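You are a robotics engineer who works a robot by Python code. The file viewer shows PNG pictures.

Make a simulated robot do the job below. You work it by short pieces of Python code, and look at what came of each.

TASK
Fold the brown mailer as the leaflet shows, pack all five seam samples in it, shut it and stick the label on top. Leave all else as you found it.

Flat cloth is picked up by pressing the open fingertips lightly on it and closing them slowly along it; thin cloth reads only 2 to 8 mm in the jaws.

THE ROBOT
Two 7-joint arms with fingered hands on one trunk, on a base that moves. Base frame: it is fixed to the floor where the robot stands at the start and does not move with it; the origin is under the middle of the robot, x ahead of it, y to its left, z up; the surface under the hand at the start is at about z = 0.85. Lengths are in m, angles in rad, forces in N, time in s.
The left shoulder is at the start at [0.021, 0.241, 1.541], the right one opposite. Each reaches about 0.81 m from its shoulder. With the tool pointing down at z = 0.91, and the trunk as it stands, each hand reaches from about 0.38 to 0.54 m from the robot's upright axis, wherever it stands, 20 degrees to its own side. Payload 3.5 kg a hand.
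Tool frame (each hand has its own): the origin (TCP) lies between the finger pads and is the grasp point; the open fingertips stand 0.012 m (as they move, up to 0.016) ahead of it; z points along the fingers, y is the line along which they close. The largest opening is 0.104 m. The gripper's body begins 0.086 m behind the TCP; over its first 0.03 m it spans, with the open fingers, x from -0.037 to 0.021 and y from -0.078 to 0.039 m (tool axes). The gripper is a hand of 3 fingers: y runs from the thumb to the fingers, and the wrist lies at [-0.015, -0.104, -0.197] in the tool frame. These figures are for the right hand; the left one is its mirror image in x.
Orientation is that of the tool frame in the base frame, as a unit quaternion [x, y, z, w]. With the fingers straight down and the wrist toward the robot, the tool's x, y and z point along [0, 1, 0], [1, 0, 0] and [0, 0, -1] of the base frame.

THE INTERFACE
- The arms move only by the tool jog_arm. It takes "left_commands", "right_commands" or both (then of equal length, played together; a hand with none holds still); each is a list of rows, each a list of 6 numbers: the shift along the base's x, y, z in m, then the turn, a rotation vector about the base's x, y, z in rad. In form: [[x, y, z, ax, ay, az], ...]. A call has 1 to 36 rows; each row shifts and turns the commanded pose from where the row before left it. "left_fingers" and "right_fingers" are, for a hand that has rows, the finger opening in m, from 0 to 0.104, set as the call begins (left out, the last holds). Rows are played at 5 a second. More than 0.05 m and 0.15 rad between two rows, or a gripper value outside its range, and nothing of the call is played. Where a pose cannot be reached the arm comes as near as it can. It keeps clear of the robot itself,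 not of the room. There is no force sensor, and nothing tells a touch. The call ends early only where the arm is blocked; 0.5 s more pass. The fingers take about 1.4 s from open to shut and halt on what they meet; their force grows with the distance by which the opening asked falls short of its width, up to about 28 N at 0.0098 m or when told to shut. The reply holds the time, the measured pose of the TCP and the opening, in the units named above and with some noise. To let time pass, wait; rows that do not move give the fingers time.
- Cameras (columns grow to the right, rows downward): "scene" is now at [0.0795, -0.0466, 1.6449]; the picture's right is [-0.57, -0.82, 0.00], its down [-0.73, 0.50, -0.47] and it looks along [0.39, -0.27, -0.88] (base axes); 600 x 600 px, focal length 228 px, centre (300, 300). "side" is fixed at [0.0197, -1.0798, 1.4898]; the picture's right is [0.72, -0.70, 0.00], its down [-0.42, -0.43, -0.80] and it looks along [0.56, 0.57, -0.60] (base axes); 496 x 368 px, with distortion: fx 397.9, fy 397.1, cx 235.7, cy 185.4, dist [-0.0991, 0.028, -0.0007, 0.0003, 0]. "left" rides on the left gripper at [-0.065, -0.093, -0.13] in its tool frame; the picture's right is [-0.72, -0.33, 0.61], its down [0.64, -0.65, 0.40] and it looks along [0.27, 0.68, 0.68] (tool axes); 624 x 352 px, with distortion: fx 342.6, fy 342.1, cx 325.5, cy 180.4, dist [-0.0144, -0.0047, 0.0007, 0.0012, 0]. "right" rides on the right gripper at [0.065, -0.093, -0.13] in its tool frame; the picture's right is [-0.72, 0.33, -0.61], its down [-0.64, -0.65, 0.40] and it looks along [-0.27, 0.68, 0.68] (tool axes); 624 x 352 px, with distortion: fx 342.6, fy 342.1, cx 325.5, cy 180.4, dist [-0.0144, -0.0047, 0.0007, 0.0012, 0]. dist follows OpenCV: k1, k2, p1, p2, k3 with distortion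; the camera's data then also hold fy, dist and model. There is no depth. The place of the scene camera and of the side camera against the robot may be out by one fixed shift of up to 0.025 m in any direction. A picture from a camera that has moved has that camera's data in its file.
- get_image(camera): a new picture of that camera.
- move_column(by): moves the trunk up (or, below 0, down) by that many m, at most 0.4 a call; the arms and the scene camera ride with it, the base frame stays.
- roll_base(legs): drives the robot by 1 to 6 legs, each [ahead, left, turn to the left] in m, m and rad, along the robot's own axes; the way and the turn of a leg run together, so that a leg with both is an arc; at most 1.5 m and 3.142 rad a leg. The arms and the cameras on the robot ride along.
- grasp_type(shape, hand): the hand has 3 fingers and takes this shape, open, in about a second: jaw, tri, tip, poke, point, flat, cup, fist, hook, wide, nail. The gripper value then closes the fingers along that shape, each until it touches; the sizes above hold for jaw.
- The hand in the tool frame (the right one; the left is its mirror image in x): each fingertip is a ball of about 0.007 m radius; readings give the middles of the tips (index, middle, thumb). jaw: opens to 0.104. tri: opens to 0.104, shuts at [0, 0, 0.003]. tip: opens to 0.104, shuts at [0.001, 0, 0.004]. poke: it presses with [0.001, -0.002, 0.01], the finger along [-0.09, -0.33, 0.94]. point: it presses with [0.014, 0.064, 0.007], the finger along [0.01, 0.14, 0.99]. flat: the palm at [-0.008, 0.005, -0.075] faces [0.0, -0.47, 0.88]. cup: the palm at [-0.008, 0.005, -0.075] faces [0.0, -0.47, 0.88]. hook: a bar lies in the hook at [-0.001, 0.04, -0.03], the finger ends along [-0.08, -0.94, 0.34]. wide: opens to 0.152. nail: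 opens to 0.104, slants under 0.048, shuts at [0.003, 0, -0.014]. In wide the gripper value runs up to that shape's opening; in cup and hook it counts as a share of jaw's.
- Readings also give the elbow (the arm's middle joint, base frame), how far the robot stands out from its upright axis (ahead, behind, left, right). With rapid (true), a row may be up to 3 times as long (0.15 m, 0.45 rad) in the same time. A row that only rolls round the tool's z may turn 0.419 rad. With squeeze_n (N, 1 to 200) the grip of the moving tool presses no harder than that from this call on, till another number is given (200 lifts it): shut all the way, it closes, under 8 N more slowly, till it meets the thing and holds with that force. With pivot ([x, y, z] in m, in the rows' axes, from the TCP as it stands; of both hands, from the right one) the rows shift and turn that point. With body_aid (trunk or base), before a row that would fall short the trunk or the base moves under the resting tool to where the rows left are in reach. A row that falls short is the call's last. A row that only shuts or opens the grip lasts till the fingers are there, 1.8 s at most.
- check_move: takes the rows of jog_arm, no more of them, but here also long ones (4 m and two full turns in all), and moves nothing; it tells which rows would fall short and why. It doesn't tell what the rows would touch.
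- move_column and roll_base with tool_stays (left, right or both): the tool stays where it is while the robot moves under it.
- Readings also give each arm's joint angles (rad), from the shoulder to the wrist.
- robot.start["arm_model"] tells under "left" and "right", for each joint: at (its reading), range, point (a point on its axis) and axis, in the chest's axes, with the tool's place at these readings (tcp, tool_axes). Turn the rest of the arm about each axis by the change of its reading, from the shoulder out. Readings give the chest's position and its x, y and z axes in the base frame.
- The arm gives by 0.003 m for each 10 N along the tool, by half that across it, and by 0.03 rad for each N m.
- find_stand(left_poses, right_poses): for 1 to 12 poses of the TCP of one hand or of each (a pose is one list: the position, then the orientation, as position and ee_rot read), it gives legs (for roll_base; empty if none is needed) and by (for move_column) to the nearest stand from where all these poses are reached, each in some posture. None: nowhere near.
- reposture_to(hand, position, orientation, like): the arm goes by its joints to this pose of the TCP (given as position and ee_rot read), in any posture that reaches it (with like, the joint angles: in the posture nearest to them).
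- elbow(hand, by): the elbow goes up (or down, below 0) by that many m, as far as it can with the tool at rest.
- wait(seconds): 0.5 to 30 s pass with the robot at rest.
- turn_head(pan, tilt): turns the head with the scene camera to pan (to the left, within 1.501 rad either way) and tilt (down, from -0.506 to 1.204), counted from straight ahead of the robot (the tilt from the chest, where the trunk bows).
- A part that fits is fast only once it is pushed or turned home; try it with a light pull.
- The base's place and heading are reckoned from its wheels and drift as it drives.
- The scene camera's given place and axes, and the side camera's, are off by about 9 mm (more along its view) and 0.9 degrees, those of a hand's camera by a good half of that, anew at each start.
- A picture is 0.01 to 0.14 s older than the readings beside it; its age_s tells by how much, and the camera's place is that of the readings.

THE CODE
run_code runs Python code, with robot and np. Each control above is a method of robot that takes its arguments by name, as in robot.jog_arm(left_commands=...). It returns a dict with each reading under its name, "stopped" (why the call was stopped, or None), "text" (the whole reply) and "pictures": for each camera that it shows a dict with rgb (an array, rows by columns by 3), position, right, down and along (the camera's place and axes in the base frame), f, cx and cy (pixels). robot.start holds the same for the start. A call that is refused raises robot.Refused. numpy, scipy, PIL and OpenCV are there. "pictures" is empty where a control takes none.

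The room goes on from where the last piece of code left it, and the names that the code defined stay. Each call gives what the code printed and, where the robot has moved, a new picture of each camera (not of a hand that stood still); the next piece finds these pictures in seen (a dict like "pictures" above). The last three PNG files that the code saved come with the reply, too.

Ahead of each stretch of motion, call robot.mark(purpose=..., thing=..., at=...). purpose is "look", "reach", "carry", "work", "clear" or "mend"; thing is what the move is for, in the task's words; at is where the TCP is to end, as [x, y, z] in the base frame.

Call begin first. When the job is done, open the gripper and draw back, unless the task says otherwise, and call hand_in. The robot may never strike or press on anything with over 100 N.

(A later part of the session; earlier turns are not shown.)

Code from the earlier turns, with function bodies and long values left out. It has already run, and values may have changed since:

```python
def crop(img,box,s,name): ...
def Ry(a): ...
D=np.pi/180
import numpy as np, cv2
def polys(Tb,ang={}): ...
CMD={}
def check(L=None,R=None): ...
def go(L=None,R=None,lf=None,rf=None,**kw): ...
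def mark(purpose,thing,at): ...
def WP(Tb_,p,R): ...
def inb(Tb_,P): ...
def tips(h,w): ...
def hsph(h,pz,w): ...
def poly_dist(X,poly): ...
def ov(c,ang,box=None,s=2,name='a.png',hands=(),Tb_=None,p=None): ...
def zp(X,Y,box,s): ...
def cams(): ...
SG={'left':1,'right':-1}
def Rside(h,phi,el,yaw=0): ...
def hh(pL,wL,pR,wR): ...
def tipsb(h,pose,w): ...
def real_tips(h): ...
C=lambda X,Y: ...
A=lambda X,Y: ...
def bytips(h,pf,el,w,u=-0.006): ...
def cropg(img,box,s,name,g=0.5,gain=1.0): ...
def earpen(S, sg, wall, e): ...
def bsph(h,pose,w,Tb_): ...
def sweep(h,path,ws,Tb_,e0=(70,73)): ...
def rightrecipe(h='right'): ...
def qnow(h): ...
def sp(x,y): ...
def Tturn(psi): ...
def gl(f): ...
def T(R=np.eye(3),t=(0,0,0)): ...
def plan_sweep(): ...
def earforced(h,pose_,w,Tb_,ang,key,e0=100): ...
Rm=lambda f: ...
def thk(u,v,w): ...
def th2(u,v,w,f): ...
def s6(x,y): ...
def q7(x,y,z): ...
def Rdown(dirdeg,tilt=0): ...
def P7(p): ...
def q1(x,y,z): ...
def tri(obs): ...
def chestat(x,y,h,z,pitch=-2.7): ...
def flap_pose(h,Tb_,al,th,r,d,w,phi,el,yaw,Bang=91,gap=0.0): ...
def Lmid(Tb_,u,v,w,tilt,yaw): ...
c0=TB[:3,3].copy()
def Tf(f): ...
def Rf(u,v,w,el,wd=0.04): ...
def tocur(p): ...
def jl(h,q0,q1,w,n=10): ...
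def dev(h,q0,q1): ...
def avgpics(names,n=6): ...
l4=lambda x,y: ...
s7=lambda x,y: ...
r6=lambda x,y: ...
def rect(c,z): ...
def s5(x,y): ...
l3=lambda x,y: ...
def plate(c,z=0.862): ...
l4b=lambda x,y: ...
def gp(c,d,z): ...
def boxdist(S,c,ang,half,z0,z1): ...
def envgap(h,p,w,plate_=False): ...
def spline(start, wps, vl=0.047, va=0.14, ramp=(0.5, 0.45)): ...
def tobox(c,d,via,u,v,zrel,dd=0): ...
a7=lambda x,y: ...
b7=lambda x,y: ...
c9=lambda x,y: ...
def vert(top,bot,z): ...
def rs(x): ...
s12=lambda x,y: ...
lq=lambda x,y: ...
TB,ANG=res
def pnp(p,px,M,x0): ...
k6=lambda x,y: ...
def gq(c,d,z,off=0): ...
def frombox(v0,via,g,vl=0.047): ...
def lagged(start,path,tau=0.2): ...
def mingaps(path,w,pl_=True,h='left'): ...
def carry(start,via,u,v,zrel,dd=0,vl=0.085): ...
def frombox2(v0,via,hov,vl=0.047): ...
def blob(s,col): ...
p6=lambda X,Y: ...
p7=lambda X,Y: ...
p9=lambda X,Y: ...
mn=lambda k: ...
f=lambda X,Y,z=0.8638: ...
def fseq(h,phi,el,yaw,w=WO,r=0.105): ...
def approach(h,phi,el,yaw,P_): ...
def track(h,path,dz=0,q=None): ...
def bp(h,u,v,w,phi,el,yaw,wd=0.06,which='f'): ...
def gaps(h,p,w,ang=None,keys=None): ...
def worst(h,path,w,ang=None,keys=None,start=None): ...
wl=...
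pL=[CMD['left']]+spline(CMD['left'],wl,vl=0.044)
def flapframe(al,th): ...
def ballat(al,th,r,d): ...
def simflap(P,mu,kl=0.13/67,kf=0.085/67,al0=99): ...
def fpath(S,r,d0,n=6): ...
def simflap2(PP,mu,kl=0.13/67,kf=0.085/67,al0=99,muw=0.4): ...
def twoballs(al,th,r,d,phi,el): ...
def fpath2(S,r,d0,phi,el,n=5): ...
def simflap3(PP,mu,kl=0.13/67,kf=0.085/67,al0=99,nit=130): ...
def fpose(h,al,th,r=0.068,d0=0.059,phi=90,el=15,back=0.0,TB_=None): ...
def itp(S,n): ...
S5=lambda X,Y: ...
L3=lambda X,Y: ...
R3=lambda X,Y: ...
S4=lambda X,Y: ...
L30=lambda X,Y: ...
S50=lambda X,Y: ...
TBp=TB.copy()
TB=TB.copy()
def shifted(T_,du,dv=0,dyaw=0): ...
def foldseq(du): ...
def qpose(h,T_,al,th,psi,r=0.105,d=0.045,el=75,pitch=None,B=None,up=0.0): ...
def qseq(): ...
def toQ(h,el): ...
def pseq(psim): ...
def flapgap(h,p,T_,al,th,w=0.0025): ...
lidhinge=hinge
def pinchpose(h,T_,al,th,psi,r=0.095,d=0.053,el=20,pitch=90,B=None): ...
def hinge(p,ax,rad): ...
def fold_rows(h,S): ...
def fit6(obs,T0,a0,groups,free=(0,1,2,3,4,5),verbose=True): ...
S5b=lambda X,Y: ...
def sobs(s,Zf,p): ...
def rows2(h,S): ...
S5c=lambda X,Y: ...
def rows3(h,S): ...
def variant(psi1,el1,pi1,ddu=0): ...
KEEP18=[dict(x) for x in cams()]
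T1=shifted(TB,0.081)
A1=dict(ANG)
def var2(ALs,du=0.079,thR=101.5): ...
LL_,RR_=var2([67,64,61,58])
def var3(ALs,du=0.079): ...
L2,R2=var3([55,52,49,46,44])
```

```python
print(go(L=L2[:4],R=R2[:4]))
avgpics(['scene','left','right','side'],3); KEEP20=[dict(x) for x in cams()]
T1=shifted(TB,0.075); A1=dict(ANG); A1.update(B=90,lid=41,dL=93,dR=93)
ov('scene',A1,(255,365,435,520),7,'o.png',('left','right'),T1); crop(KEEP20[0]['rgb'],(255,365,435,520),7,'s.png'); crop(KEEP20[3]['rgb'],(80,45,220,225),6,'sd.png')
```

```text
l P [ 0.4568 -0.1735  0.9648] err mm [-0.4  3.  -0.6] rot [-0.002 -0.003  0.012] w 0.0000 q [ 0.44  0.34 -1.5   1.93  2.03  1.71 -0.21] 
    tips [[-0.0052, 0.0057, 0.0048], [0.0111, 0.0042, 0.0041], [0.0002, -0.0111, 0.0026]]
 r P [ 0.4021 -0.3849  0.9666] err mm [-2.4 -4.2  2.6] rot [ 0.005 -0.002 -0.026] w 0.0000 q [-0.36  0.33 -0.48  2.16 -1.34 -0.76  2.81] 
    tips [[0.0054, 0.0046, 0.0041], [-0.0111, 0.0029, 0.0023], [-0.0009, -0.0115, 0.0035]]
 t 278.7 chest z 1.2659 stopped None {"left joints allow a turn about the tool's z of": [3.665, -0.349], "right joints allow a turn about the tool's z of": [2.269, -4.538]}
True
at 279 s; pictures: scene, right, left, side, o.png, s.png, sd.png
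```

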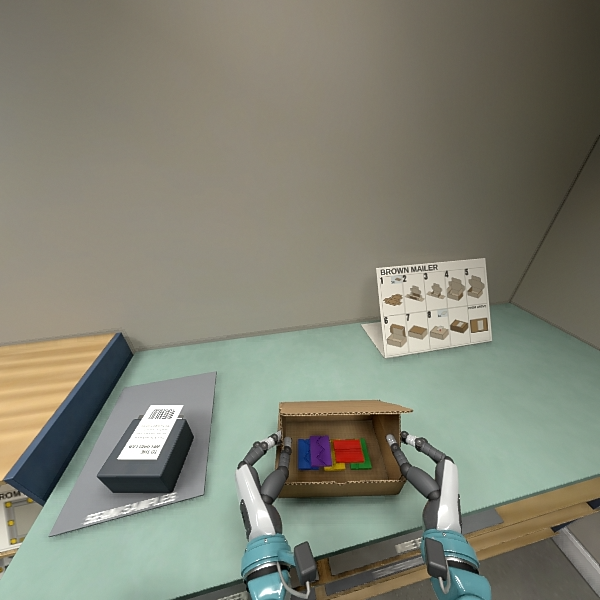

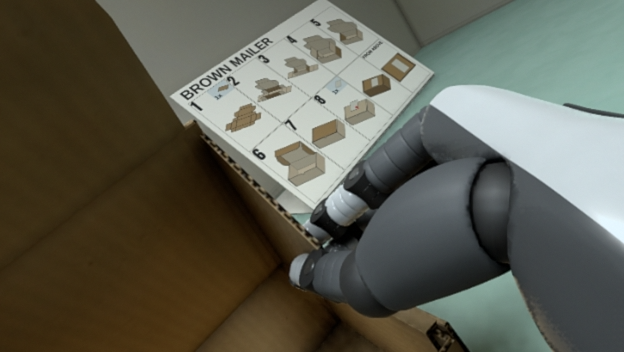

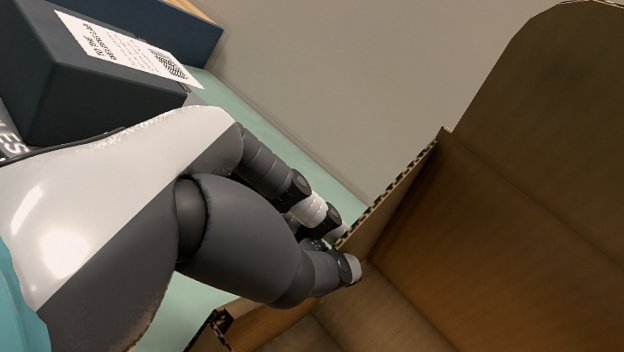

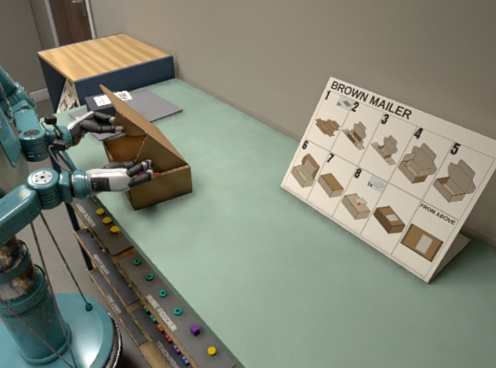

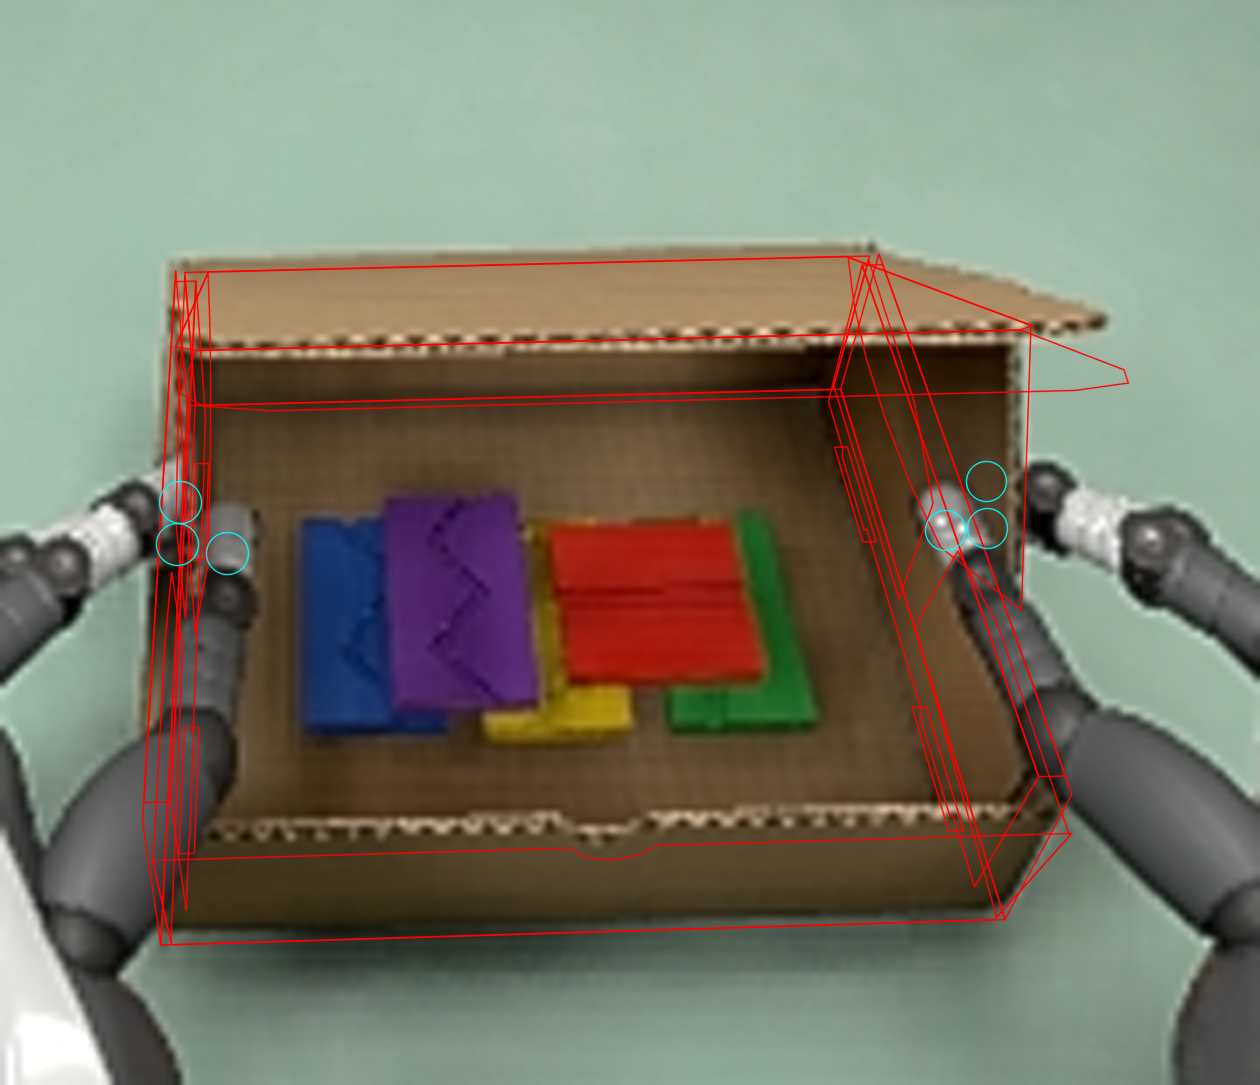

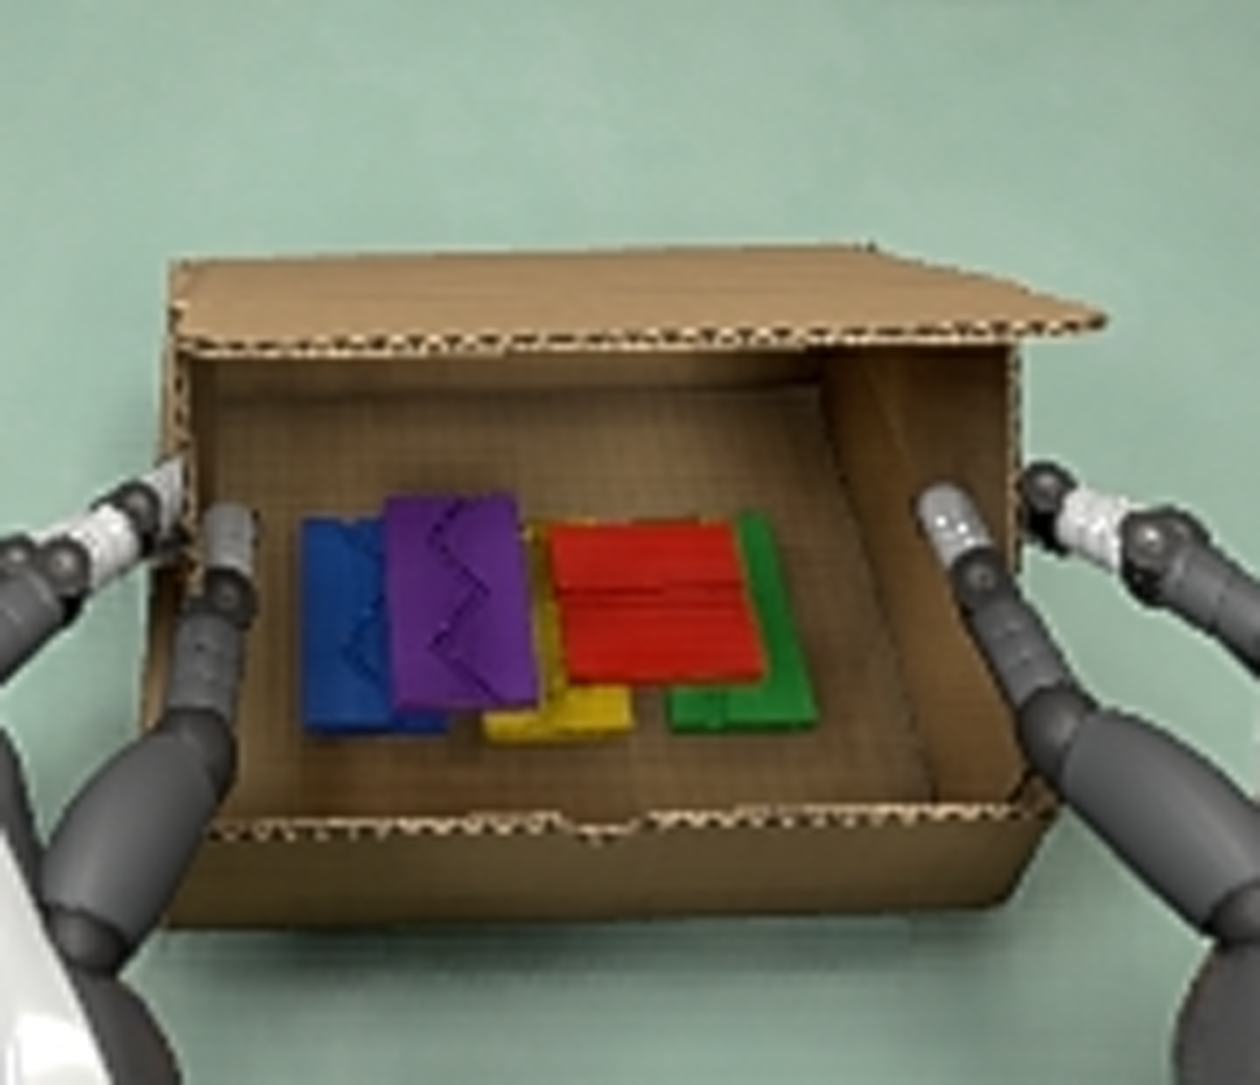

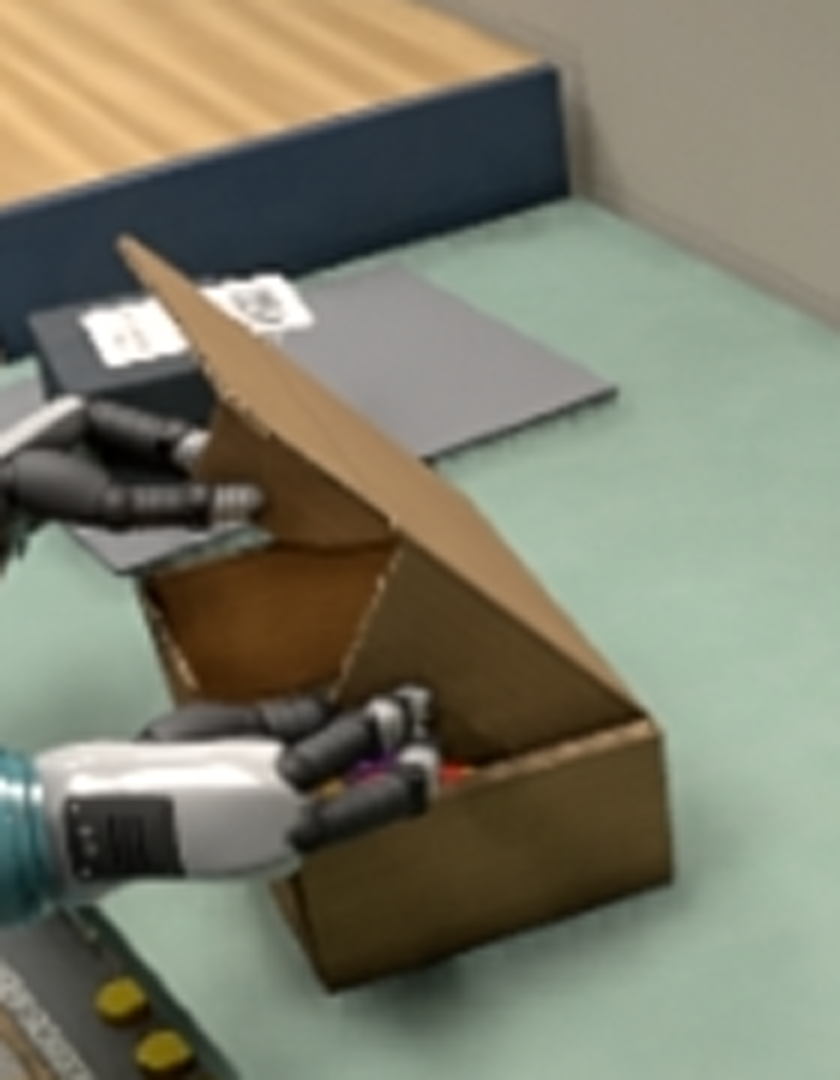

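```python
s,l,r_,_=KEEP20; S7=lambda X,Y:zp(X,Y,(255,365),7)
TIP=((0.3765,0.08,-0.001),(0.3765,-0.08,-0.001))
ob3=[(s,S7(172,262),'B',(0.156,0.1165,-0.0025)),(s,S7(876,246),'B',(0.156,-0.1165,-0.0025)),(s,S7(230,349),'tuck',TIP),(s,S7(1050,324),'tuck',TIP),
(s,S7(230,832),'F',((-0.156,0.1),(-0.156,-0.1))),(s,S7(990,808),'F',((-0.156,0.1),(-0.156,-0.1))),(s,S7(597,838),'F',(-0.148,0)),(s,S7(200,927),'F',((-0.0775,0.1,-0.0025),(-0.0775,-0.1,-0.0025))),(s,S7(1003,905),'F',(-0.0775,-0.119,-0.0025)),
(s,S7(230,402),'B',((0.0775,0.1),(0.0775,-0.1))),(s,S7(822,384),'B',(0.0775,-0.1105))]
A0=dict(ANG); A0.update(B=89,lid=39,dL=93,dR=93,F=84,tuck=0)
T3,A3=fit6(ob3,TBp,A0,['lid'])
T3f,A3f=fit6(ob3,TBp,A0,['lid','F'],free=(0,1,5))
print('left cam'); _=fit6([(l,(441,129),'lid',(0.3075,0.1085)),(l,(338,249),'dL',(0.276,0.1775)),(l,(368,261),'lid',((0.156,0.1),(0.156,-0.1))),(l,(460,352),'lid',((0.156,0.1),(0.156,-0.1))),(l,(455,128),'lid',(0.3075,0.103))],T3f,A3f,['lid'],free=(0,1,2))
ov('left',A3f,(150,0,624,352),2.6,'ol.png',('left',),T3f); ov('right',A3f,(0,0,480,352),2.6,'or.png',('right',),T3f)
```

```text
du dv dw(mm) roll pitch yaw [11.2 -4.4 -4.3 -2.1  0.6 -1.2] {'lid': 40.9} res [2.3 2.5 0.1 0.1 0.3 0.6 0.3 0.7 1.3 0.2 0.4]
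du dv dw(mm) roll pitch yaw [ 8.9 -2.4  0.   0.   0.  -0.3] {'lid': 40.3, 'F': 85.8} res [2.1 2.2 0.3 0.3 0.2 0.4 1.4 1.2 1.9 0.6 1.3]
left cam
du dv dw(mm) roll pitch yaw [-1.4  0.6 -2.1  0.   0.   0. ] {'lid': 39.7} res [4.6 4.3 1.1 0.2 5.7]
at 279 s; pictures: ol.png, or.png
```

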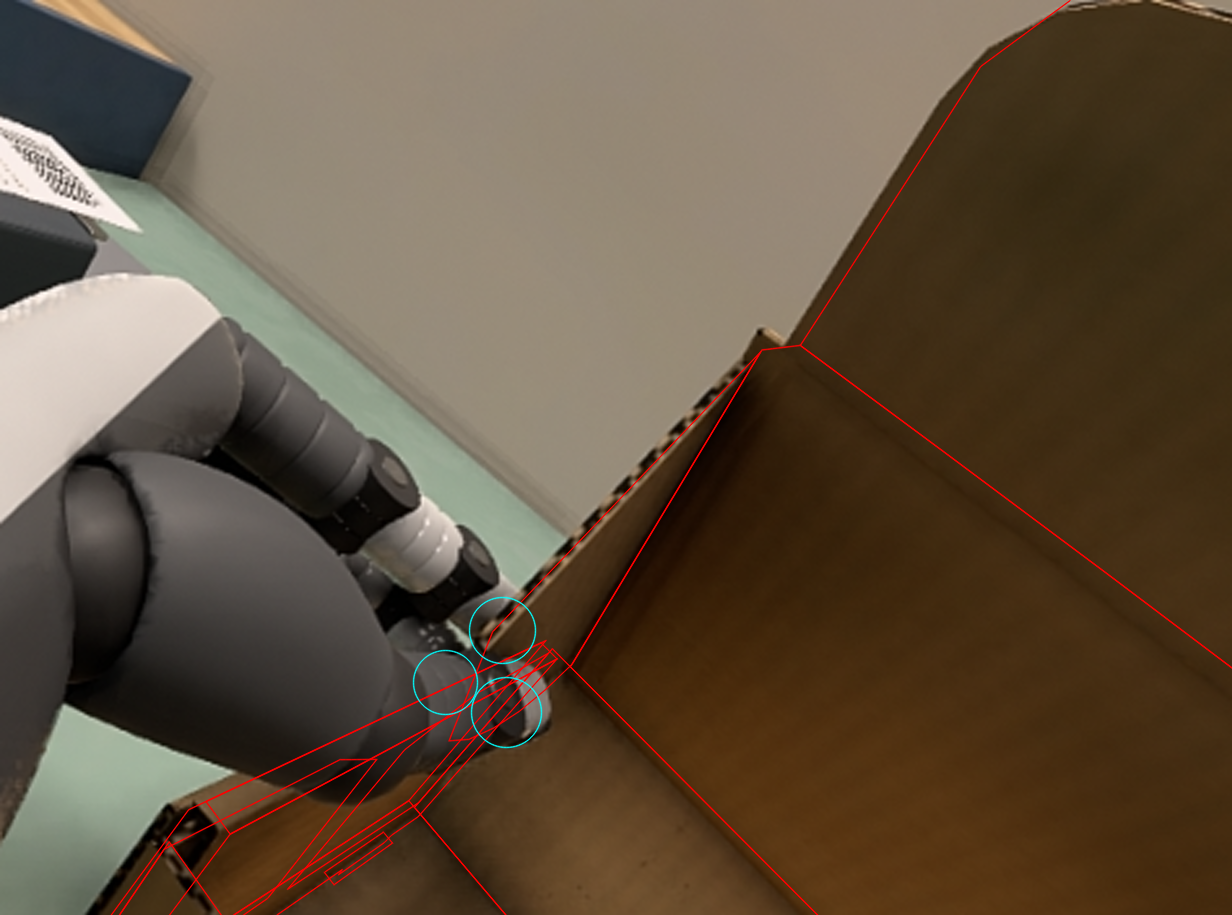

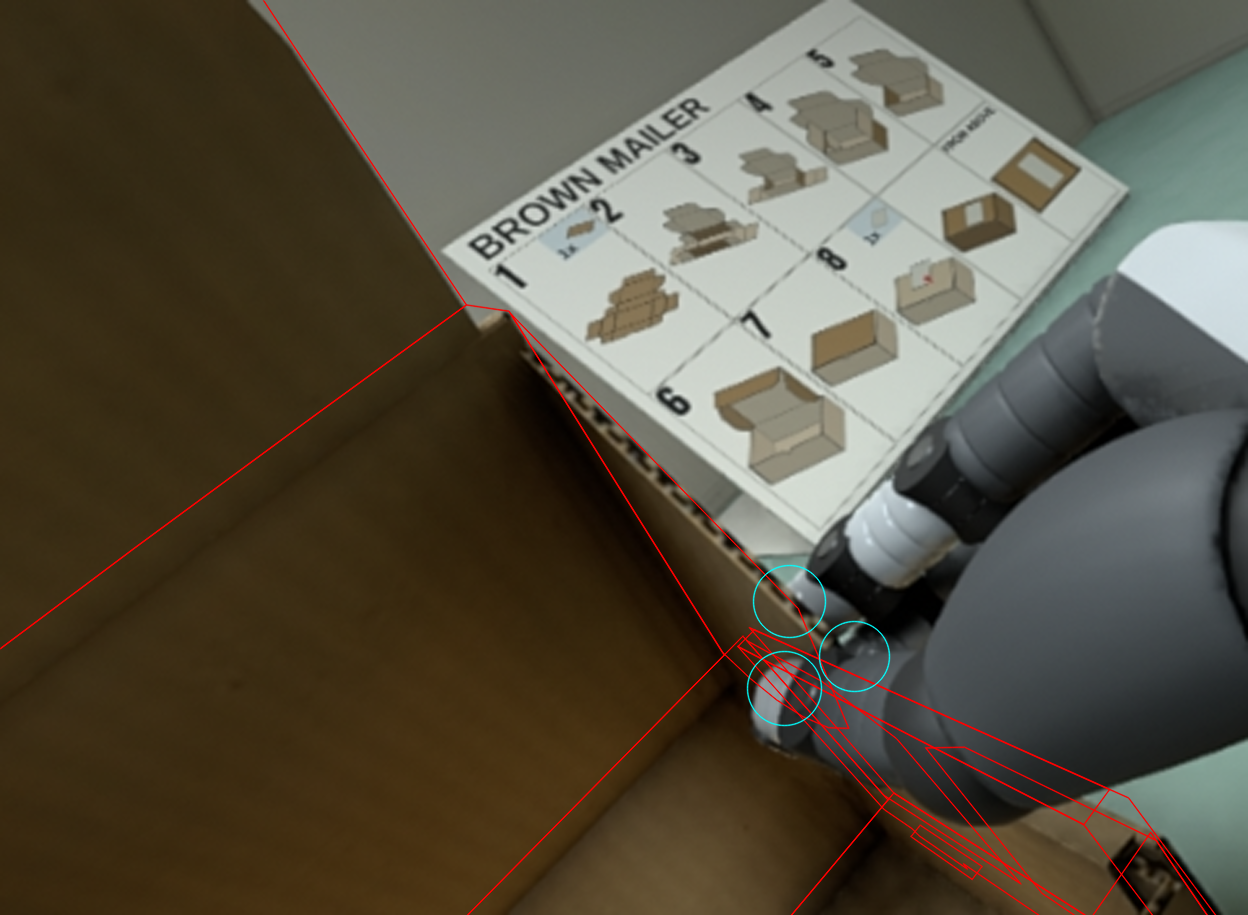

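```python
TB=shifted(T3f,-0.0015); ANG=dict(A3f); ANG.update(B=89,lid=40,dL=91,dR=91,tuck=0); AL=51.0
LLID=0.1505
def tuckframe(al,ph,B=89):
    er=np.array([-np.cos(al*D),0,np.sin(al*D)]); ni=np.array([-np.sin(al*D),0,-np.cos(al*D)])
    return lidhinge(B)+LLID*er, np.cos(ph*D)*er+np.sin(ph*D)*ni, -np.cos(ph*D)*ni+np.sin(ph*D)*er, er, -ni
def tpinch(h,al,ph,lead=0,b=0.042,v=0.088,el=18,yaw=0):
    o,t,n,_,_=tuckframe(al,ph); p=o+b*t+0.00125*n+[0,SG[h]*v,0]
    R=Rside(h,180-al+ph+lead,el,yaw)
    return WP(TB,p-R@np.array([0,-0.002,0.0035]),R)
def angs(al,ph): 
    a=dict(ANG); a.update(lid=180-al-a['B'],tuck=ph); return a
def rel(h,p,du=0,dv=0,dw=0,R=None): return (p[0]+TB[:3,:3]@[du,SG[h]*dv,dw],p[1] if R is None else TB[:3,:3]@R)
relax={h:rel(h,CMD[h],0,0.005 if h=='left' else 0.0065,0.001) for h in('left','right')}
def Rp(h,psi,el,pitch=90,phi=90): return Ry((pitch-90)*D)@Rside(h,phi,el,-psi)
def exitpath(h): 
    p=relax[h]; return [rel(h,p,-0.010,0.0,0.001,Rp(h,56,20,80)),rel(h,p,-0.026,0.006,0.004,Rp(h,47,20,82)),rel(h,p,-0.034,0.035,0.015,Rp(h,34,20,86,95))]
WT=0.032
g=tpinch('right',AL,0)
wr=exitpath('right')+[rel('right',g,-0.004,0.07,-0.045,Rside('right',112,19,-14)),rel('right',g,0,0.05,-0.004,Rside('right',126,18,-2)),rel('right',g,0,0.025,0),g]
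pR=[relax['right']]+spline(relax['right'],wr,vl=0.032,va=0.14,ramp=(0.4,0.45))
print(len(pR),worst('right',pR[1:],WT,start=relax['right']),[min((int(v*1000),k) for k,v in gaps('right',p,WT).items()) for p in pR])
roll=[tpinch('right',AL,ph,ld) for ph,ld in [(2,5),(8,7),(16,7),(24,7),(32,7),(40,7),(48,7),(56,6),(64,5),(72,4),(76,3)]]
for ph,p in zip([2,8,16,24,32,40,48,56,64,72,76],roll):
    b_=bsph('right',p,0.002,TB); G=gaps('right',p,0.002,angs(AL,ph)); G.pop('tuck'); print(ph,min((int(v*1000),k) for k,v in G.items()),'minw %.3f'%(b_[:,2]-b_[:,3]).min(),'Lgap',int(1000*gaps('left',relax['left'],0.002,angs(AL,ph))['tuck']),end=' | ')
print(); print(check(R=pR+roll))
```

```text
14 {'F': 27, 'lid': 29, 'tuck': 12, 'sR': 19, 'tR': 19, 'iR': 23, 'dR': 9} [(9, 'dR'), (10, 'dR'), (12, 'dR'), (16, 'dR'), (25, 'dR'), (31, 'dR'), (38, 'dR'), (43, 'dR'), (42, 'dR'), (41, 'tuck'), (35, 'tuck'), (23, 'tuck'), (12, 'tuck'), (12, 'tuck')]
2 (26, 'lid') minw 0.155 Lgap 69 | 8 (26, 'lid') minw 0.145 Lgap 69 | 16 (26, 'lid') minw 0.135 Lgap 69 | 24 (26, 'lid') minw 0.127 Lgap 69 | 32 (26, 'lid') minw 0.119 Lgap 69 | 40 (26, 'lid') minw 0.114 Lgap 68 | 48 (24, 'dR') minw 0.110 Lgap 59 | 56 (20, 'dR') minw 0.107 Lgap 51 | 64 (14, 'dR') minw 0.100 Lgap 43 | 72 (9, 'dR') minw 0.091 Lgap 36 | 76 (6, 'dR') minw 0.088 Lgap 32 | 
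check(25 rows/1): every row is in reach
True
at 279 s; pictures: scene, side
```

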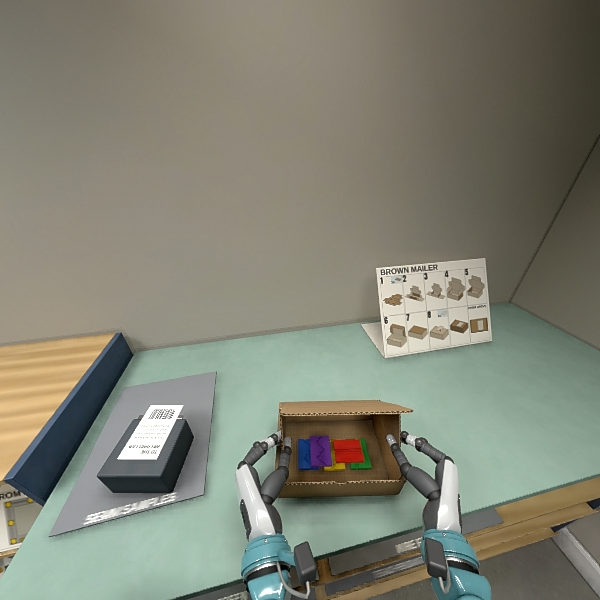

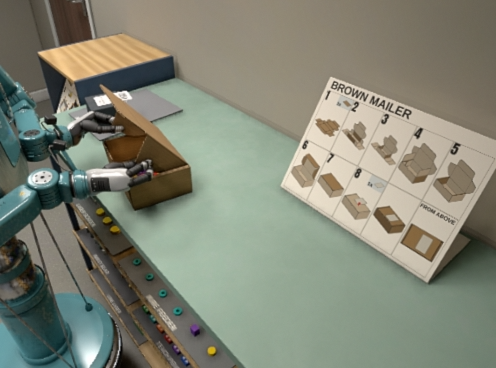

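```python
from scipy.optimize import brentq
WC=0.07; ELC=45; YWC=0
def clamp(al,ph,b,gt=0.0,gf=0.0,v=0.012,B=89.5,w=None):
    w=WC if w is None else w; t3=np.array(tips('left',w)); o,t,n,er,nl=tuckframe(al,ph,B); pt_=o+b*t+(0.0025+0.008+gt)*n+[0,v,0]
    def fg(phi):
        R=Rside('left',phi,ELC,YWC); return min((pt_+R@(t3[i]-t3[2])-o)@nl for i in(0,1))-0.0025-0.007-gf
    phi=brentq(fg,40,170); R=Rside('left',phi,ELC,YWC)
    clamp.info=(round(phi,1),round(float((pt_+R@(t3[1]-t3[2])-lidhinge(B))@er),3))
    return WP(TB,pt_-R@t3[2]+[0,0,0.0015],R)
def clampgap(p,al,ph,w=None):
    w=WC if w is None else w; Sx=hsph('left',p,w); pl=polys(TB,angs(al,ph)); tp=np.array([p[0]+p[1]@t for t in np.array(tips('left',w))]); far=np.linalg.norm(Sx[:,None,:3]-tp[None],axis=2).min(1)>0.009
    g={k:int(1000*((poly_dist(Sx[far,:3],pl[k])-Sx[far,3]).min())-2.5) for k in('lid','tuck')}; g.update({k:int(1000*((poly_dist(Sx[:,:3],pl[k])-Sx[:,3]).min())) for k in('F','tL')}); return g
CS=[(51,76,0.05,0.012,0.012),(51,77,0.05,0,0.004),(50,84,0.049,0,0.001),(48,92,0.048,0,0),(45,100,0.047,0,0),(42,106,0.046,0,0),(36,106,0.046,0,0),(30,106,0.046,0,0),(25,106,0.046,0,0),(21.5,106,0.046,0,0)]
for c_ in CS:
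    p=clamp(*c_); print(c_[:2],clamp.info,clampgap(p,*c_[:2]),inb(TB,p[0]).round(3),int(1000*hh(p,WC,roll[-1],0.002)))
c0=clamp(*CS[0])
wl=exitpath('left')+[rel('left',c0,-0.035,0.135,-0.005,Rside('left',95,30,-14)),rel('left',c0,-0.012,0.095,0.04,Rside('left',85,40,-4)),rel('left',c0,-0.006,0.03,0.03),c0]
pL=[relax['left']]+spline(relax['left'],wl,vl=0.036,va=0.14,ramp=(0.4,0.45))
print(len(pL),[min((int(v*1000),k) for k,v in gaps('left',p,0.032 if i<5 else WC,angs(AL,76)).items()) for i,p in enumerate(pL)])
print([min((int(v*1000),k) for k,v in gaps('left',p,WC,angs(AL,76)).items()) for i,p in enumerate(pL)])
print(check(L=pL+[clamp(*c_) for c_ in CS[1:]]))
```

```text
Traceback (most recent call last):
  File "code266", line 15, in <module>
    p=clamp(*c_); print(c_[:2],clamp.info,clampgap(p,*c_[:2]),inb(TB,p[0]).round(3),int(1000*hh(p,WC,roll[-1],0.002)))
  File "code266", line 7, in clamp
    phi=brentq(fg,40,170); R=Rside('left',phi,ELC,YWC)
ValueError: f(a) and f(b) must have different signs
at 279 s; pictures: none, as the robot has not moved
```

```python
def clamp(al,ph,b,gt=0.0,gf=0.0,v=0.012,B=89.5,w=None):
    w=WC if w is None else w; t3=np.array(tips('left',w)); o,t,n,er,nl=tuckframe(al,ph,B); pt_=o+b*t+(0.0025+0.008+gt)*n+[0,v,0]
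    def fg(phi):
        R=Rside('left',phi,ELC,YWC); return min((pt_+R@(t3[i]-t3[2])-o)@nl for i in(0,1))-0.0025-0.007-gf
    ph_=np.arange(40,170,2.0); hi=ph_[np.argmax([fg(x) for x in ph_])]
    phi=brentq(fg,40,hi); R=Rside('left',phi,ELC,YWC)
    clamp.info=(round(phi,1),round(float((pt_+R@(t3[1]-t3[2])-lidhinge(B))@er),3))
    return WP(TB,pt_-R@t3[2]+[0,0,0.0015],R)
for WC,ELC in [(0.07,45),(0.08,35),(0.085,25)]:
  print(WC,ELC)
  for c_ in CS:
    try: p=clamp(*c_); print('  ',c_[:2],clamp.info,clampgap(p,*c_[:2]),inb(TB,p[0]).round(3),int(1000*hh(p,WC,roll[-1],0.002)))
    except ValueError: print('  ',c_[:2],'none')
```

```text
0.07 45
   (51, 76) (95.1, 0.128) {'lid': 21, 'tuck': 20, 'F': 110, 'tL': 143} [-0.029  0.011  0.201] 83
   (51, 77) (88.9, 0.111) {'lid': 13, 'tuck': 8, 'F': 99, 'tL': 125} [-0.023  0.015  0.186] 82
   (50, 84) (88.2, 0.104) {'lid': 10, 'tuck': 8, 'F': 92, 'tL': 118} [-0.022  0.015  0.178] 82
   (48, 92) (90.4, 0.096) {'lid': 9, 'tuck': 7, 'F': 82, 'tL': 113} [-0.021  0.014  0.168] 84
   (45, 100) (94.2, 0.089) {'lid': 10, 'tuck': 6, 'F': 70, 'tL': 111} [-0.021  0.012  0.158] 87
   (42, 106) (97.1, 0.084) {'lid': 10, 'tuck': 5, 'F': 60, 'tL': 106} [-0.021  0.01   0.15 ] 90
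   (36, 106) (106.0, 0.084) {'lid': 7, 'tuck': 4, 'F': 44, 'tL': 96} [-0.028  0.006  0.139] 89
   (30, 106) (115.8, 0.087) {'lid': 3, 'tuck': 3, 'F': 28, 'tL': 81} [-0.035  0.001  0.128] 78
   (25, 106) (124.4, 0.09) {'lid': 0, 'tuck': 0, 'F': 15, 'tL': 67} [-0.04  -0.003  0.119] 69
   (21.5, 106) (130.8, 0.093) {'lid': -2, 'tuck': -2, 'F': 6, 'tL': 57} [-0.044 -0.006  0.112] 64
0.08 35
   (51, 76) (86.9, 0.114) {'lid': 20, 'tuck': 19, 'F': 110, 'tL': 128} [-0.023  0.016  0.196] 83
   (51, 77) (82.6, 0.098) {'lid': 7, 'tuck': 7, 'F': 99, 'tL': 110} [-0.018  0.018  0.181] 82
   (50, 84) (82.3, 0.091) {'lid': 2, 'tuck': 2, 'F': 92, 'tL': 103} [-0.017  0.018  0.173] 83
   (48, 92) (84.3, 0.084) {'lid': 0, 'tuck': 0, 'F': 82, 'tL': 98} [-0.017  0.017  0.164] 84
   (45, 100) (87.5, 0.077) {'lid': -3, 'tuck': -3, 'F': 70, 'tL': 94} [-0.016  0.016  0.154] 87
   (42, 106) (90.1, 0.071) {'lid': -4, 'tuck': -4, 'F': 61, 'tL': 90} [-0.015  0.014  0.146] 91
   (36, 106) (97.4, 0.071) {'lid': -3, 'tuck': -3, 'F': 44, 'tL': 80} [-0.022  0.011  0.136] 97
   (30, 106) (104.9, 0.071) {'lid': -5, 'tuck': -5, 'F': 28, 'tL': 64} [-0.027  0.007  0.125] 98
   (25, 106) (111.3, 0.072) {'lid': -8, 'tuck': -8, 'F': 15, 'tL': 50} [-0.031  0.004  0.116] 92
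   (21.5, 106) (115.9, 0.073) {'lid': -10, 'tuck': -10, 'F': 6, 'tL': 41} [-0.034  0.002  0.109] 89
0.085 25
   (51, 76) (84.5, 0.108) {'lid': 4, 'tuck': 4, 'F': 110, 'tL': 117} [-0.021  0.017  0.193] 83
   (51, 77) (80.9, 0.092) {'lid': -7, 'tuck': -7, 'F': 99, 'tL': 100} [-0.016  0.018  0.178] 82
   (50, 84) (80.6, 0.085) {'lid': -11, 'tuck': -9, 'F': 92, 'tL': 93} [-0.015  0.018  0.17 ] 83
   (48, 92) (82.5, 0.078) {'lid': -14, 'tuck': -10, 'F': 82, 'tL': 87} [-0.014  0.017  0.161] 84
   (45, 100) (85.6, 0.07) {'lid': -14, 'tuck': -9, 'F': 70, 'tL': 80} [-0.013  0.016  0.152] 87
   (42, 106) (88.0, 0.065) {'lid': -15, 'tuck': -7, 'F': 60, 'tL': 73} [-0.013  0.015  0.144] 91
   (36, 106) (94.6, 0.065) {'lid': -14, 'tuck': -7, 'F': 44, 'tL': 60} [-0.019  0.013  0.134] 97
   (30, 106) (101.3, 0.065) {'lid': -13, 'tuck': -10, 'F': 28, 'tL': 45} [-0.024  0.011  0.123] 105
   (25, 106) (106.9, 0.065) {'lid': -13, 'tuck': -13, 'F': 15, 'tL': 32} [-0.027  0.009  0.114] 103
   (21.5, 106) (110.8, 0.066) {'lid': -14, 'tuck': -15, 'F': 6, 'tL': 23} [-0.03   0.007  0.108] 101
at 279 s; pictures: none, as the robot has not moved
```

```python
def clampR(tl): return Ry(-tl*D)@Rside('left',90,ELC,YWC)
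def clamp(al,ph,b,gt=0.0,gf=0.0,v=0.012,B=89.5,w=None):
    w=WC if w is None else w; t3=np.array(tips('left',w)); o,t,n,er,nl=tuckframe(al,ph,B); pt_=o+b*t+(0.0025+0.008+gt)*n+[0,v,0]
    fg=lambda tl: min((pt_+clampR(tl)@(t3[i]-t3[2])-o)@nl for i in(0,1))-0.0025-0.007-gf
    tl=brentq(fg,-50,90-al); R=clampR(tl)
    clamp.info=(round(tl,1),round(float((pt_+R@(t3[1]-t3[2])-lidhinge(B))@er),3))
    return WP(TB,pt_-R@t3[2]+[0,0,0.0015],R)
for WC,ELC,YWC in [(0.07,55,0),(0.07,70,0),(0.062,55,0)]:
  print(WC,ELC)
  for c_ in [CS[i] for i in (0,1,3,5,7,9)]:
    try: p=clamp(*c_); print('  ',c_[:2],clamp.info,clampgap(p,*c_[:2]),inb(TB,p[0]).round(3),int(1000*hh(p,WC,roll[-1],0.002)))
    except ValueError: print('  ',c_[:2],'none')
  c0=clamp(*CS[0])
  wl=exitpath('left')+[rel('left',c0,-0.035,0.14,-0.01,Rside('left',93,32,-14)),rel('left',c0,-0.012,0.095,0.04,Rside('left',90,ELC-8,-4)),rel('left',c0,-0.006,0.03,0.03),c0]
  pL=[relax['left']]+spline(relax['left'],wl,vl=0.036,va=0.14,ramp=(0.4,0.45))
  print(len(pL),[min((int(v*1000),k) for k,v in gaps('left',p,WC,angs(AL,76)).items()) for i,p in enumerate(pL)])
  print(check(L=pL+[clamp(*c_) for c_ in CS[1:]]))
```

```text
0.07 55
   (51, 76) (3.0, 0.129) {'lid': 22, 'tuck': 22, 'F': 110, 'tL': 139} [-0.029  0.014  0.201] 83
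   (51, 77) (-1.6, 0.111) {'lid': 14, 'tuck': 10, 'F': 99, 'tL': 125} [-0.023  0.014  0.186] 82
   (48, 92) (-0.5, 0.097) {'lid': 10, 'tuck': 8, 'F': 82, 'tL': 114} [-0.021  0.014  0.168] 84
   (42, 106) (4.4, 0.084) {'lid': 10, 'tuck': 6, 'F': 61, 'tL': 104} [-0.021  0.014  0.15 ] 90
   (30, 106) (16.4, 0.084) {'lid': 11, 'tuck': 6, 'F': 28, 'tL': 91} [-0.033  0.014  0.128] 102
   (21.5, 106) (24.9, 0.084) {'lid': 11, 'tuck': 6, 'F': 6, 'tL': 78} [-0.039  0.014  0.111] 102
15 [(24, 'dL'), (27, 'F'), (26, 'dL'), (28, 'F'), (32, 'F'), (39, 'dL'), (40, 'tuck'), (41, 'tuck'), (40, 'dL'), (37, 'dL'), (34, 'lid'), (32, 'lid'), (29, 'lid'), (21, 'lid'), (14, 'lid')]
check(24 rows/1): left hand would fall short: row 8, 9, 10, 11, 13, 16 (row 8: joint 4 at its end (1 is at the shoulder); short by 0.004 m and 0.017 rad; another posture of the arm reaches the last pose; with body_aid the robot looks for a place from which the rows are in reach)
False
0.07 70
   (51, 76) (1.5, 0.129) {'lid': 23, 'tuck': 23, 'F': 110, 'tL': 138} [-0.028  0.013  0.2  ] 82
   (51, 77) (-3.2, 0.111) {'lid': 15, 'tuck': 11, 'F': 100, 'tL': 124} [-0.023  0.013  0.185] 82
   (48, 92) (-2.0, 0.097) {'lid': 11, 'tuck': 9, 'F': 82, 'tL': 112} [-0.021  0.013  0.167] 84
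   (42, 106) (2.8, 0.084) {'lid': 11, 'tuck': 7, 'F': 61, 'tL': 103} [-0.02   0.013  0.149] 90
   (30, 106) (14.8, 0.084) {'lid': 12, 'tuck': 6, 'F': 28, 'tL': 96} [-0.033  0.013  0.127] 94
   (21.5, 106) (23.3, 0.084) {'lid': 12, 'tuck': 6, 'F': 6, 'tL': 88} [-0.038  0.013  0.11 ] 90
17 [(24, 'dL'), (27, 'F'), (26, 'dL'), (27, 'F'), (32, 'F'), (39, 'dL'), (40, 'tuck'), (40, 'tuck'), (40, 'dL'), (37, 'dL'), (36, 'dL'), (36, 'dL'), (35, 'lid'), (32, 'lid'), (29, 'lid'), (21, 'lid'), (14, 'lid')]
check(26 rows/1): left hand would fall short: row 9, 10, 11, 12, 13, 15, 18 (row 9: joint 4 at its end (1 is at the shoulder); short by 0.021 m and 0.122 rad; another posture of the arm reaches the last pose; with body_aid the robot looks for a place from which the rows are in reach)
False
0.062 55
   (51, 76) (10.9, 0.142) {'lid': 22, 'tuck': 22, 'F': 110, 'tL': 146} [-0.034  0.014  0.206] 82
   (51, 77) (5.0, 0.123) {'lid': 14, 'tuck': 10, 'F': 99, 'tL': 132} [-0.027  0.014  0.19 ] 82
   (48, 92) (5.7, 0.108) {'lid': 10, 'tuck': 9, 'F': 82, 'tL': 119} [-0.026  0.014  0.172] 84
   (42, 106) (10.4, 0.095) {'lid': 11, 'tuck': 8, 'F': 60, 'tL': 109} [-0.025  0.014  0.153] 90
   (30, 106) (22.4, 0.095) {'lid': 11, 'tuck': 7, 'F': 28, 'tL': 91} [-0.038  0.014  0.13 ] 96
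   (21.5, 106) (30.9, 0.095) {'lid': 11, 'tuck': 7, 'F': 5, 'tL': 78} [-0.044  0.014  0.112] 97
15 [(22, 'dL'), (24, 'dL'), (23, 'dL'), (26, 'dL'), (30, 'dL'), (38, 'dL'), (39, 'tuck'), (43, 'dL'), (42, 'dL'), (38, 'dL'), (34, 'lid'), (35, 'lid'), (33, 'lid'), (21, 'lid'), (14, 'lid')]
check(24 rows/1): left hand would fall short: row 8, 9, 10, 11 (row 8: joint 4 at its end (1 is at the shoulder); short by 0.012 m and 0.052 rad; another posture of the arm reaches the last pose; with body_aid the robot looks for a place from which the rows are in reach)
False
at 279 s; pictures: scene, side
```

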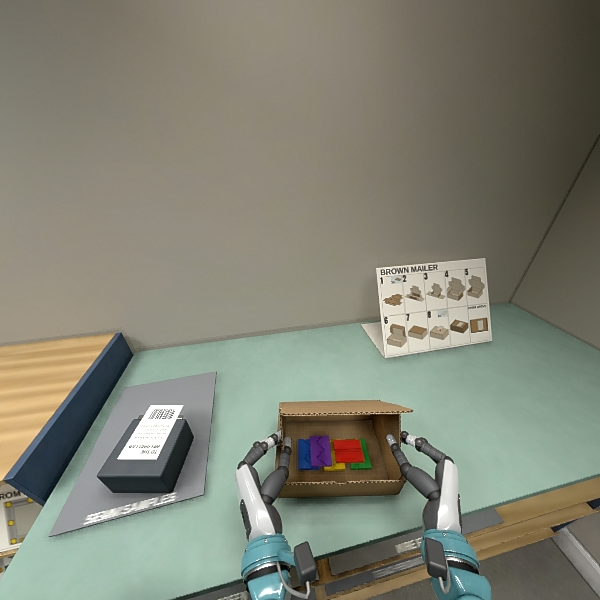

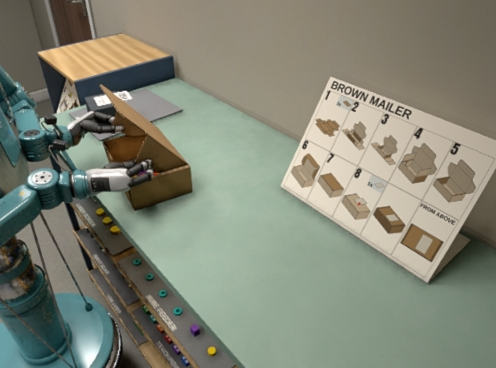

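```python
def planL(vl=0.036):
    c0=clamp(*CS[0])
    wl=exitpath('left')+[rel('left',c0,-0.025,0.135,-0.02,Rside('left',93,28,-12)),rel('left',c0,-0.006,0.095,0.025,Rside('left',90,ELC-12,YWC*0.6)),rel('left',c0,-0.004,0.03,0.022),c0]
    return [relax['left']]+spline(relax['left'],wl,vl=vl,va=0.14,ramp=(0.4,0.45))
for WC,ELC,YWC in [(0.07,50,12),(0.07,50,22),(0.074,55,15)]:
  print(WC,ELC,YWC)
  for c_ in [CS[i] for i in (0,3,5,9)]:
    try: p=clamp(*c_); print('  ',c_[:2],clamp.info,clampgap(p,*c_[:2]),tipsb('left',p,WC)[:,1].round(3),int(1000*hh(p,WC,roll[-1],0.002)))
    except ValueError: print('  ',c_[:2],'none')
  pL=planL()
  print(len(pL),[min((int(v*1000),k) for k,v in gaps('left',p,WC,angs(AL,76)).items()) for i,p in enumerate(pL)])
  print(check(L=pL+[clamp(*c_) for c_ in CS[1:]]))
```

```text
0.07 50 12
   (51, 76) (3.6, 0.129) {'lid': 23, 'tuck': 21, 'F': 110, 'tL': 146} [-0.011  0.002  0.012] 80
   (48, 92) (0.1, 0.097) {'lid': 11, 'tuck': 7, 'F': 82, 'tL': 124} [-0.011  0.002  0.012] 84
   (42, 106) (5.0, 0.084) {'lid': 10, 'tuck': 4, 'F': 61, 'tL': 108} [-0.011  0.002  0.012] 90
   (21.5, 106) (25.5, 0.084) {'lid': 10, 'tuck': 4, 'F': 6, 'tL': 71} [-0.011  0.002  0.012] 87
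15 [(24, 'dL'), (27, 'F'), (26, 'dL'), (28, 'F'), (33, 'F'), (38, 'dL'), (33, 'tuck'), (29, 'dL'), (19, 'dL'), (14, 'dL'), (22, 'lid'), (25, 'lid'), (25, 'lid'), (20, 'lid'), (14, 'lid')]
check(24 rows/1): left hand would fall short: row 13 (row 13: joint 3, 5 at its end (1 is at the shoulder); short by 0.033 m and 0.122 rad; another posture of the arm reaches the last pose; with body_aid the robot looks for a place from which the rows are in reach)
False
0.07 50 22
   (51, 76) (6.3, 0.134) {'lid': 22, 'tuck': 20, 'F': 110, 'tL': 146} [-0.025 -0.013  0.012] 67
   (48, 92) (2.3, 0.101) {'lid': 11, 'tuck': 6, 'F': 82, 'tL': 124} [-0.025 -0.013  0.012] 73
   (42, 106) (7.1, 0.088) {'lid': 8, 'tuck': 4, 'F': 61, 'tL': 108} [-0.025 -0.013  0.012] 77
   (21.5, 106) (27.6, 0.088) {'lid': 7, 'tuck': 3, 'F': 6, 'tL': 74} [-0.025 -0.013  0.012] 72
16 [(24, 'dL'), (27, 'F'), (26, 'dL'), (28, 'F'), (33, 'F'), (38, 'dL'), (30, 'tuck'), (23, 'dL'), (11, 'dL'), (7, 'dL'), (15, 'lid'), (23, 'lid'), (25, 'lid'), (25, 'lid'), (20, 'lid'), (14, 'lid')]
check(25 rows/1): every row is in reach
True
0.074 55 15
   (51, 76) (0.5, 0.124) {'lid': 23, 'tuck': 21, 'F': 110, 'tL': 146} [-0.016 -0.003  0.012] 77
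   (48, 92) (-2.5, 0.092) {'lid': 11, 'tuck': 6, 'F': 82, 'tL': 124} [-0.016 -0.003  0.012] 84
   (42, 106) (2.4, 0.08) {'lid': 9, 'tuck': 4, 'F': 61, 'tL': 110} [-0.016 -0.003  0.012] 90
   (21.5, 106) (22.9, 0.08) {'lid': 8, 'tuck': 3, 'F': 6, 'tL': 80} [-0.016 -0.003  0.012] 83
16 [(25, 'dL'), (27, 'F'), (26, 'F'), (27, 'F'), (32, 'F'), (39, 'dL'), (35, 'tuck'), (28, 'tuck'), (20, 'dL'), (14, 'dL'), (15, 'dL'), (24, 'lid'), (26, 'lid'), (25, 'lid'), (20, 'lid'), (14, 'lid')]
check(25 rows/1): left hand would fall short: row 12, 13, 14 (row 12: joint 3, 5 at its end (1 is at the shoulder); short by 0.009 m and 0.07 rad; another posture of the arm reaches the last pose; with body_aid the robot looks for a place from which the rows are in reach)
False
at 279 s; pictures: scene, side
```

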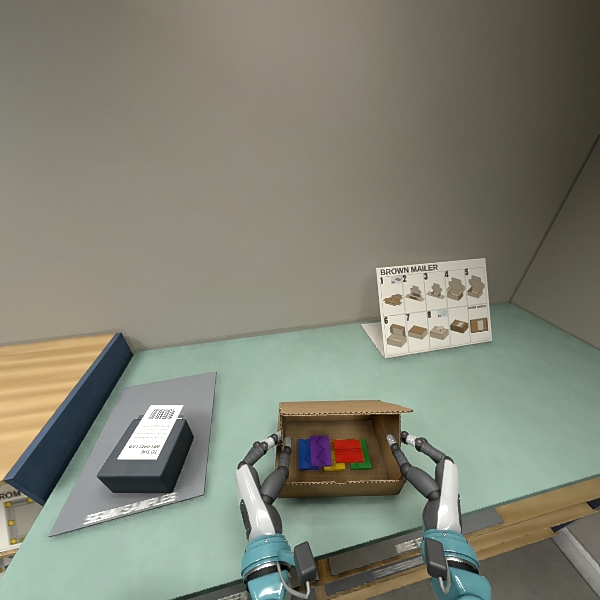

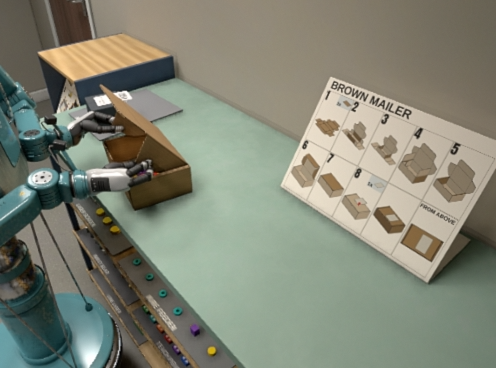

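```python
mark('clear','right dust flap',pR[4][0])
mid=lambda h:((CMD[h][0]+relax[h][0])/2,relax[h][1])
print(go(L=[mid('left'),relax['left']],R=[mid('right'),relax['right']],lf=0.0,rf=0.0,squeeze_n=3))
avgpics(['scene','side'],3); crop(cams()[0]['rgb'],(255,365,435,520),7,'s.png')
```

```text
l P [ 0.4579 -0.1706  0.9648] err mm [-0.6  1.  -1.6] rot [-0.001  0.005  0.004] w 0.0000 q [ 0.44  0.36 -1.5   1.95  2.04  1.7  -0.21] 
    tips [[-0.0057, 0.0053, 0.0049], [0.0104, 0.0032, 0.0045], [-0.001, -0.0114, 0.003]]
 r P [ 0.4008 -0.3902  0.9664] err mm [-2.1 -3.2  1.4] rot [ 0.004  0.001 -0.019] w 0.0000 q [-0.37  0.35 -0.46  2.17 -1.32 -0.75  2.81] 
    tips [[0.006, 0.0023, 0.005], [-0.0111, 0.0029, 0.0023], [-0.0007, -0.0137, 0.0039]]
 t 279.5 chest z 1.2659 stopped None {"left joints allow a turn about the tool's z of": [3.665, -0.349], "right joints allow a turn about the tool's z of": [2.269, -4.538]}
True
at 279 s; pictures: scene, right, left, side, s.png
```

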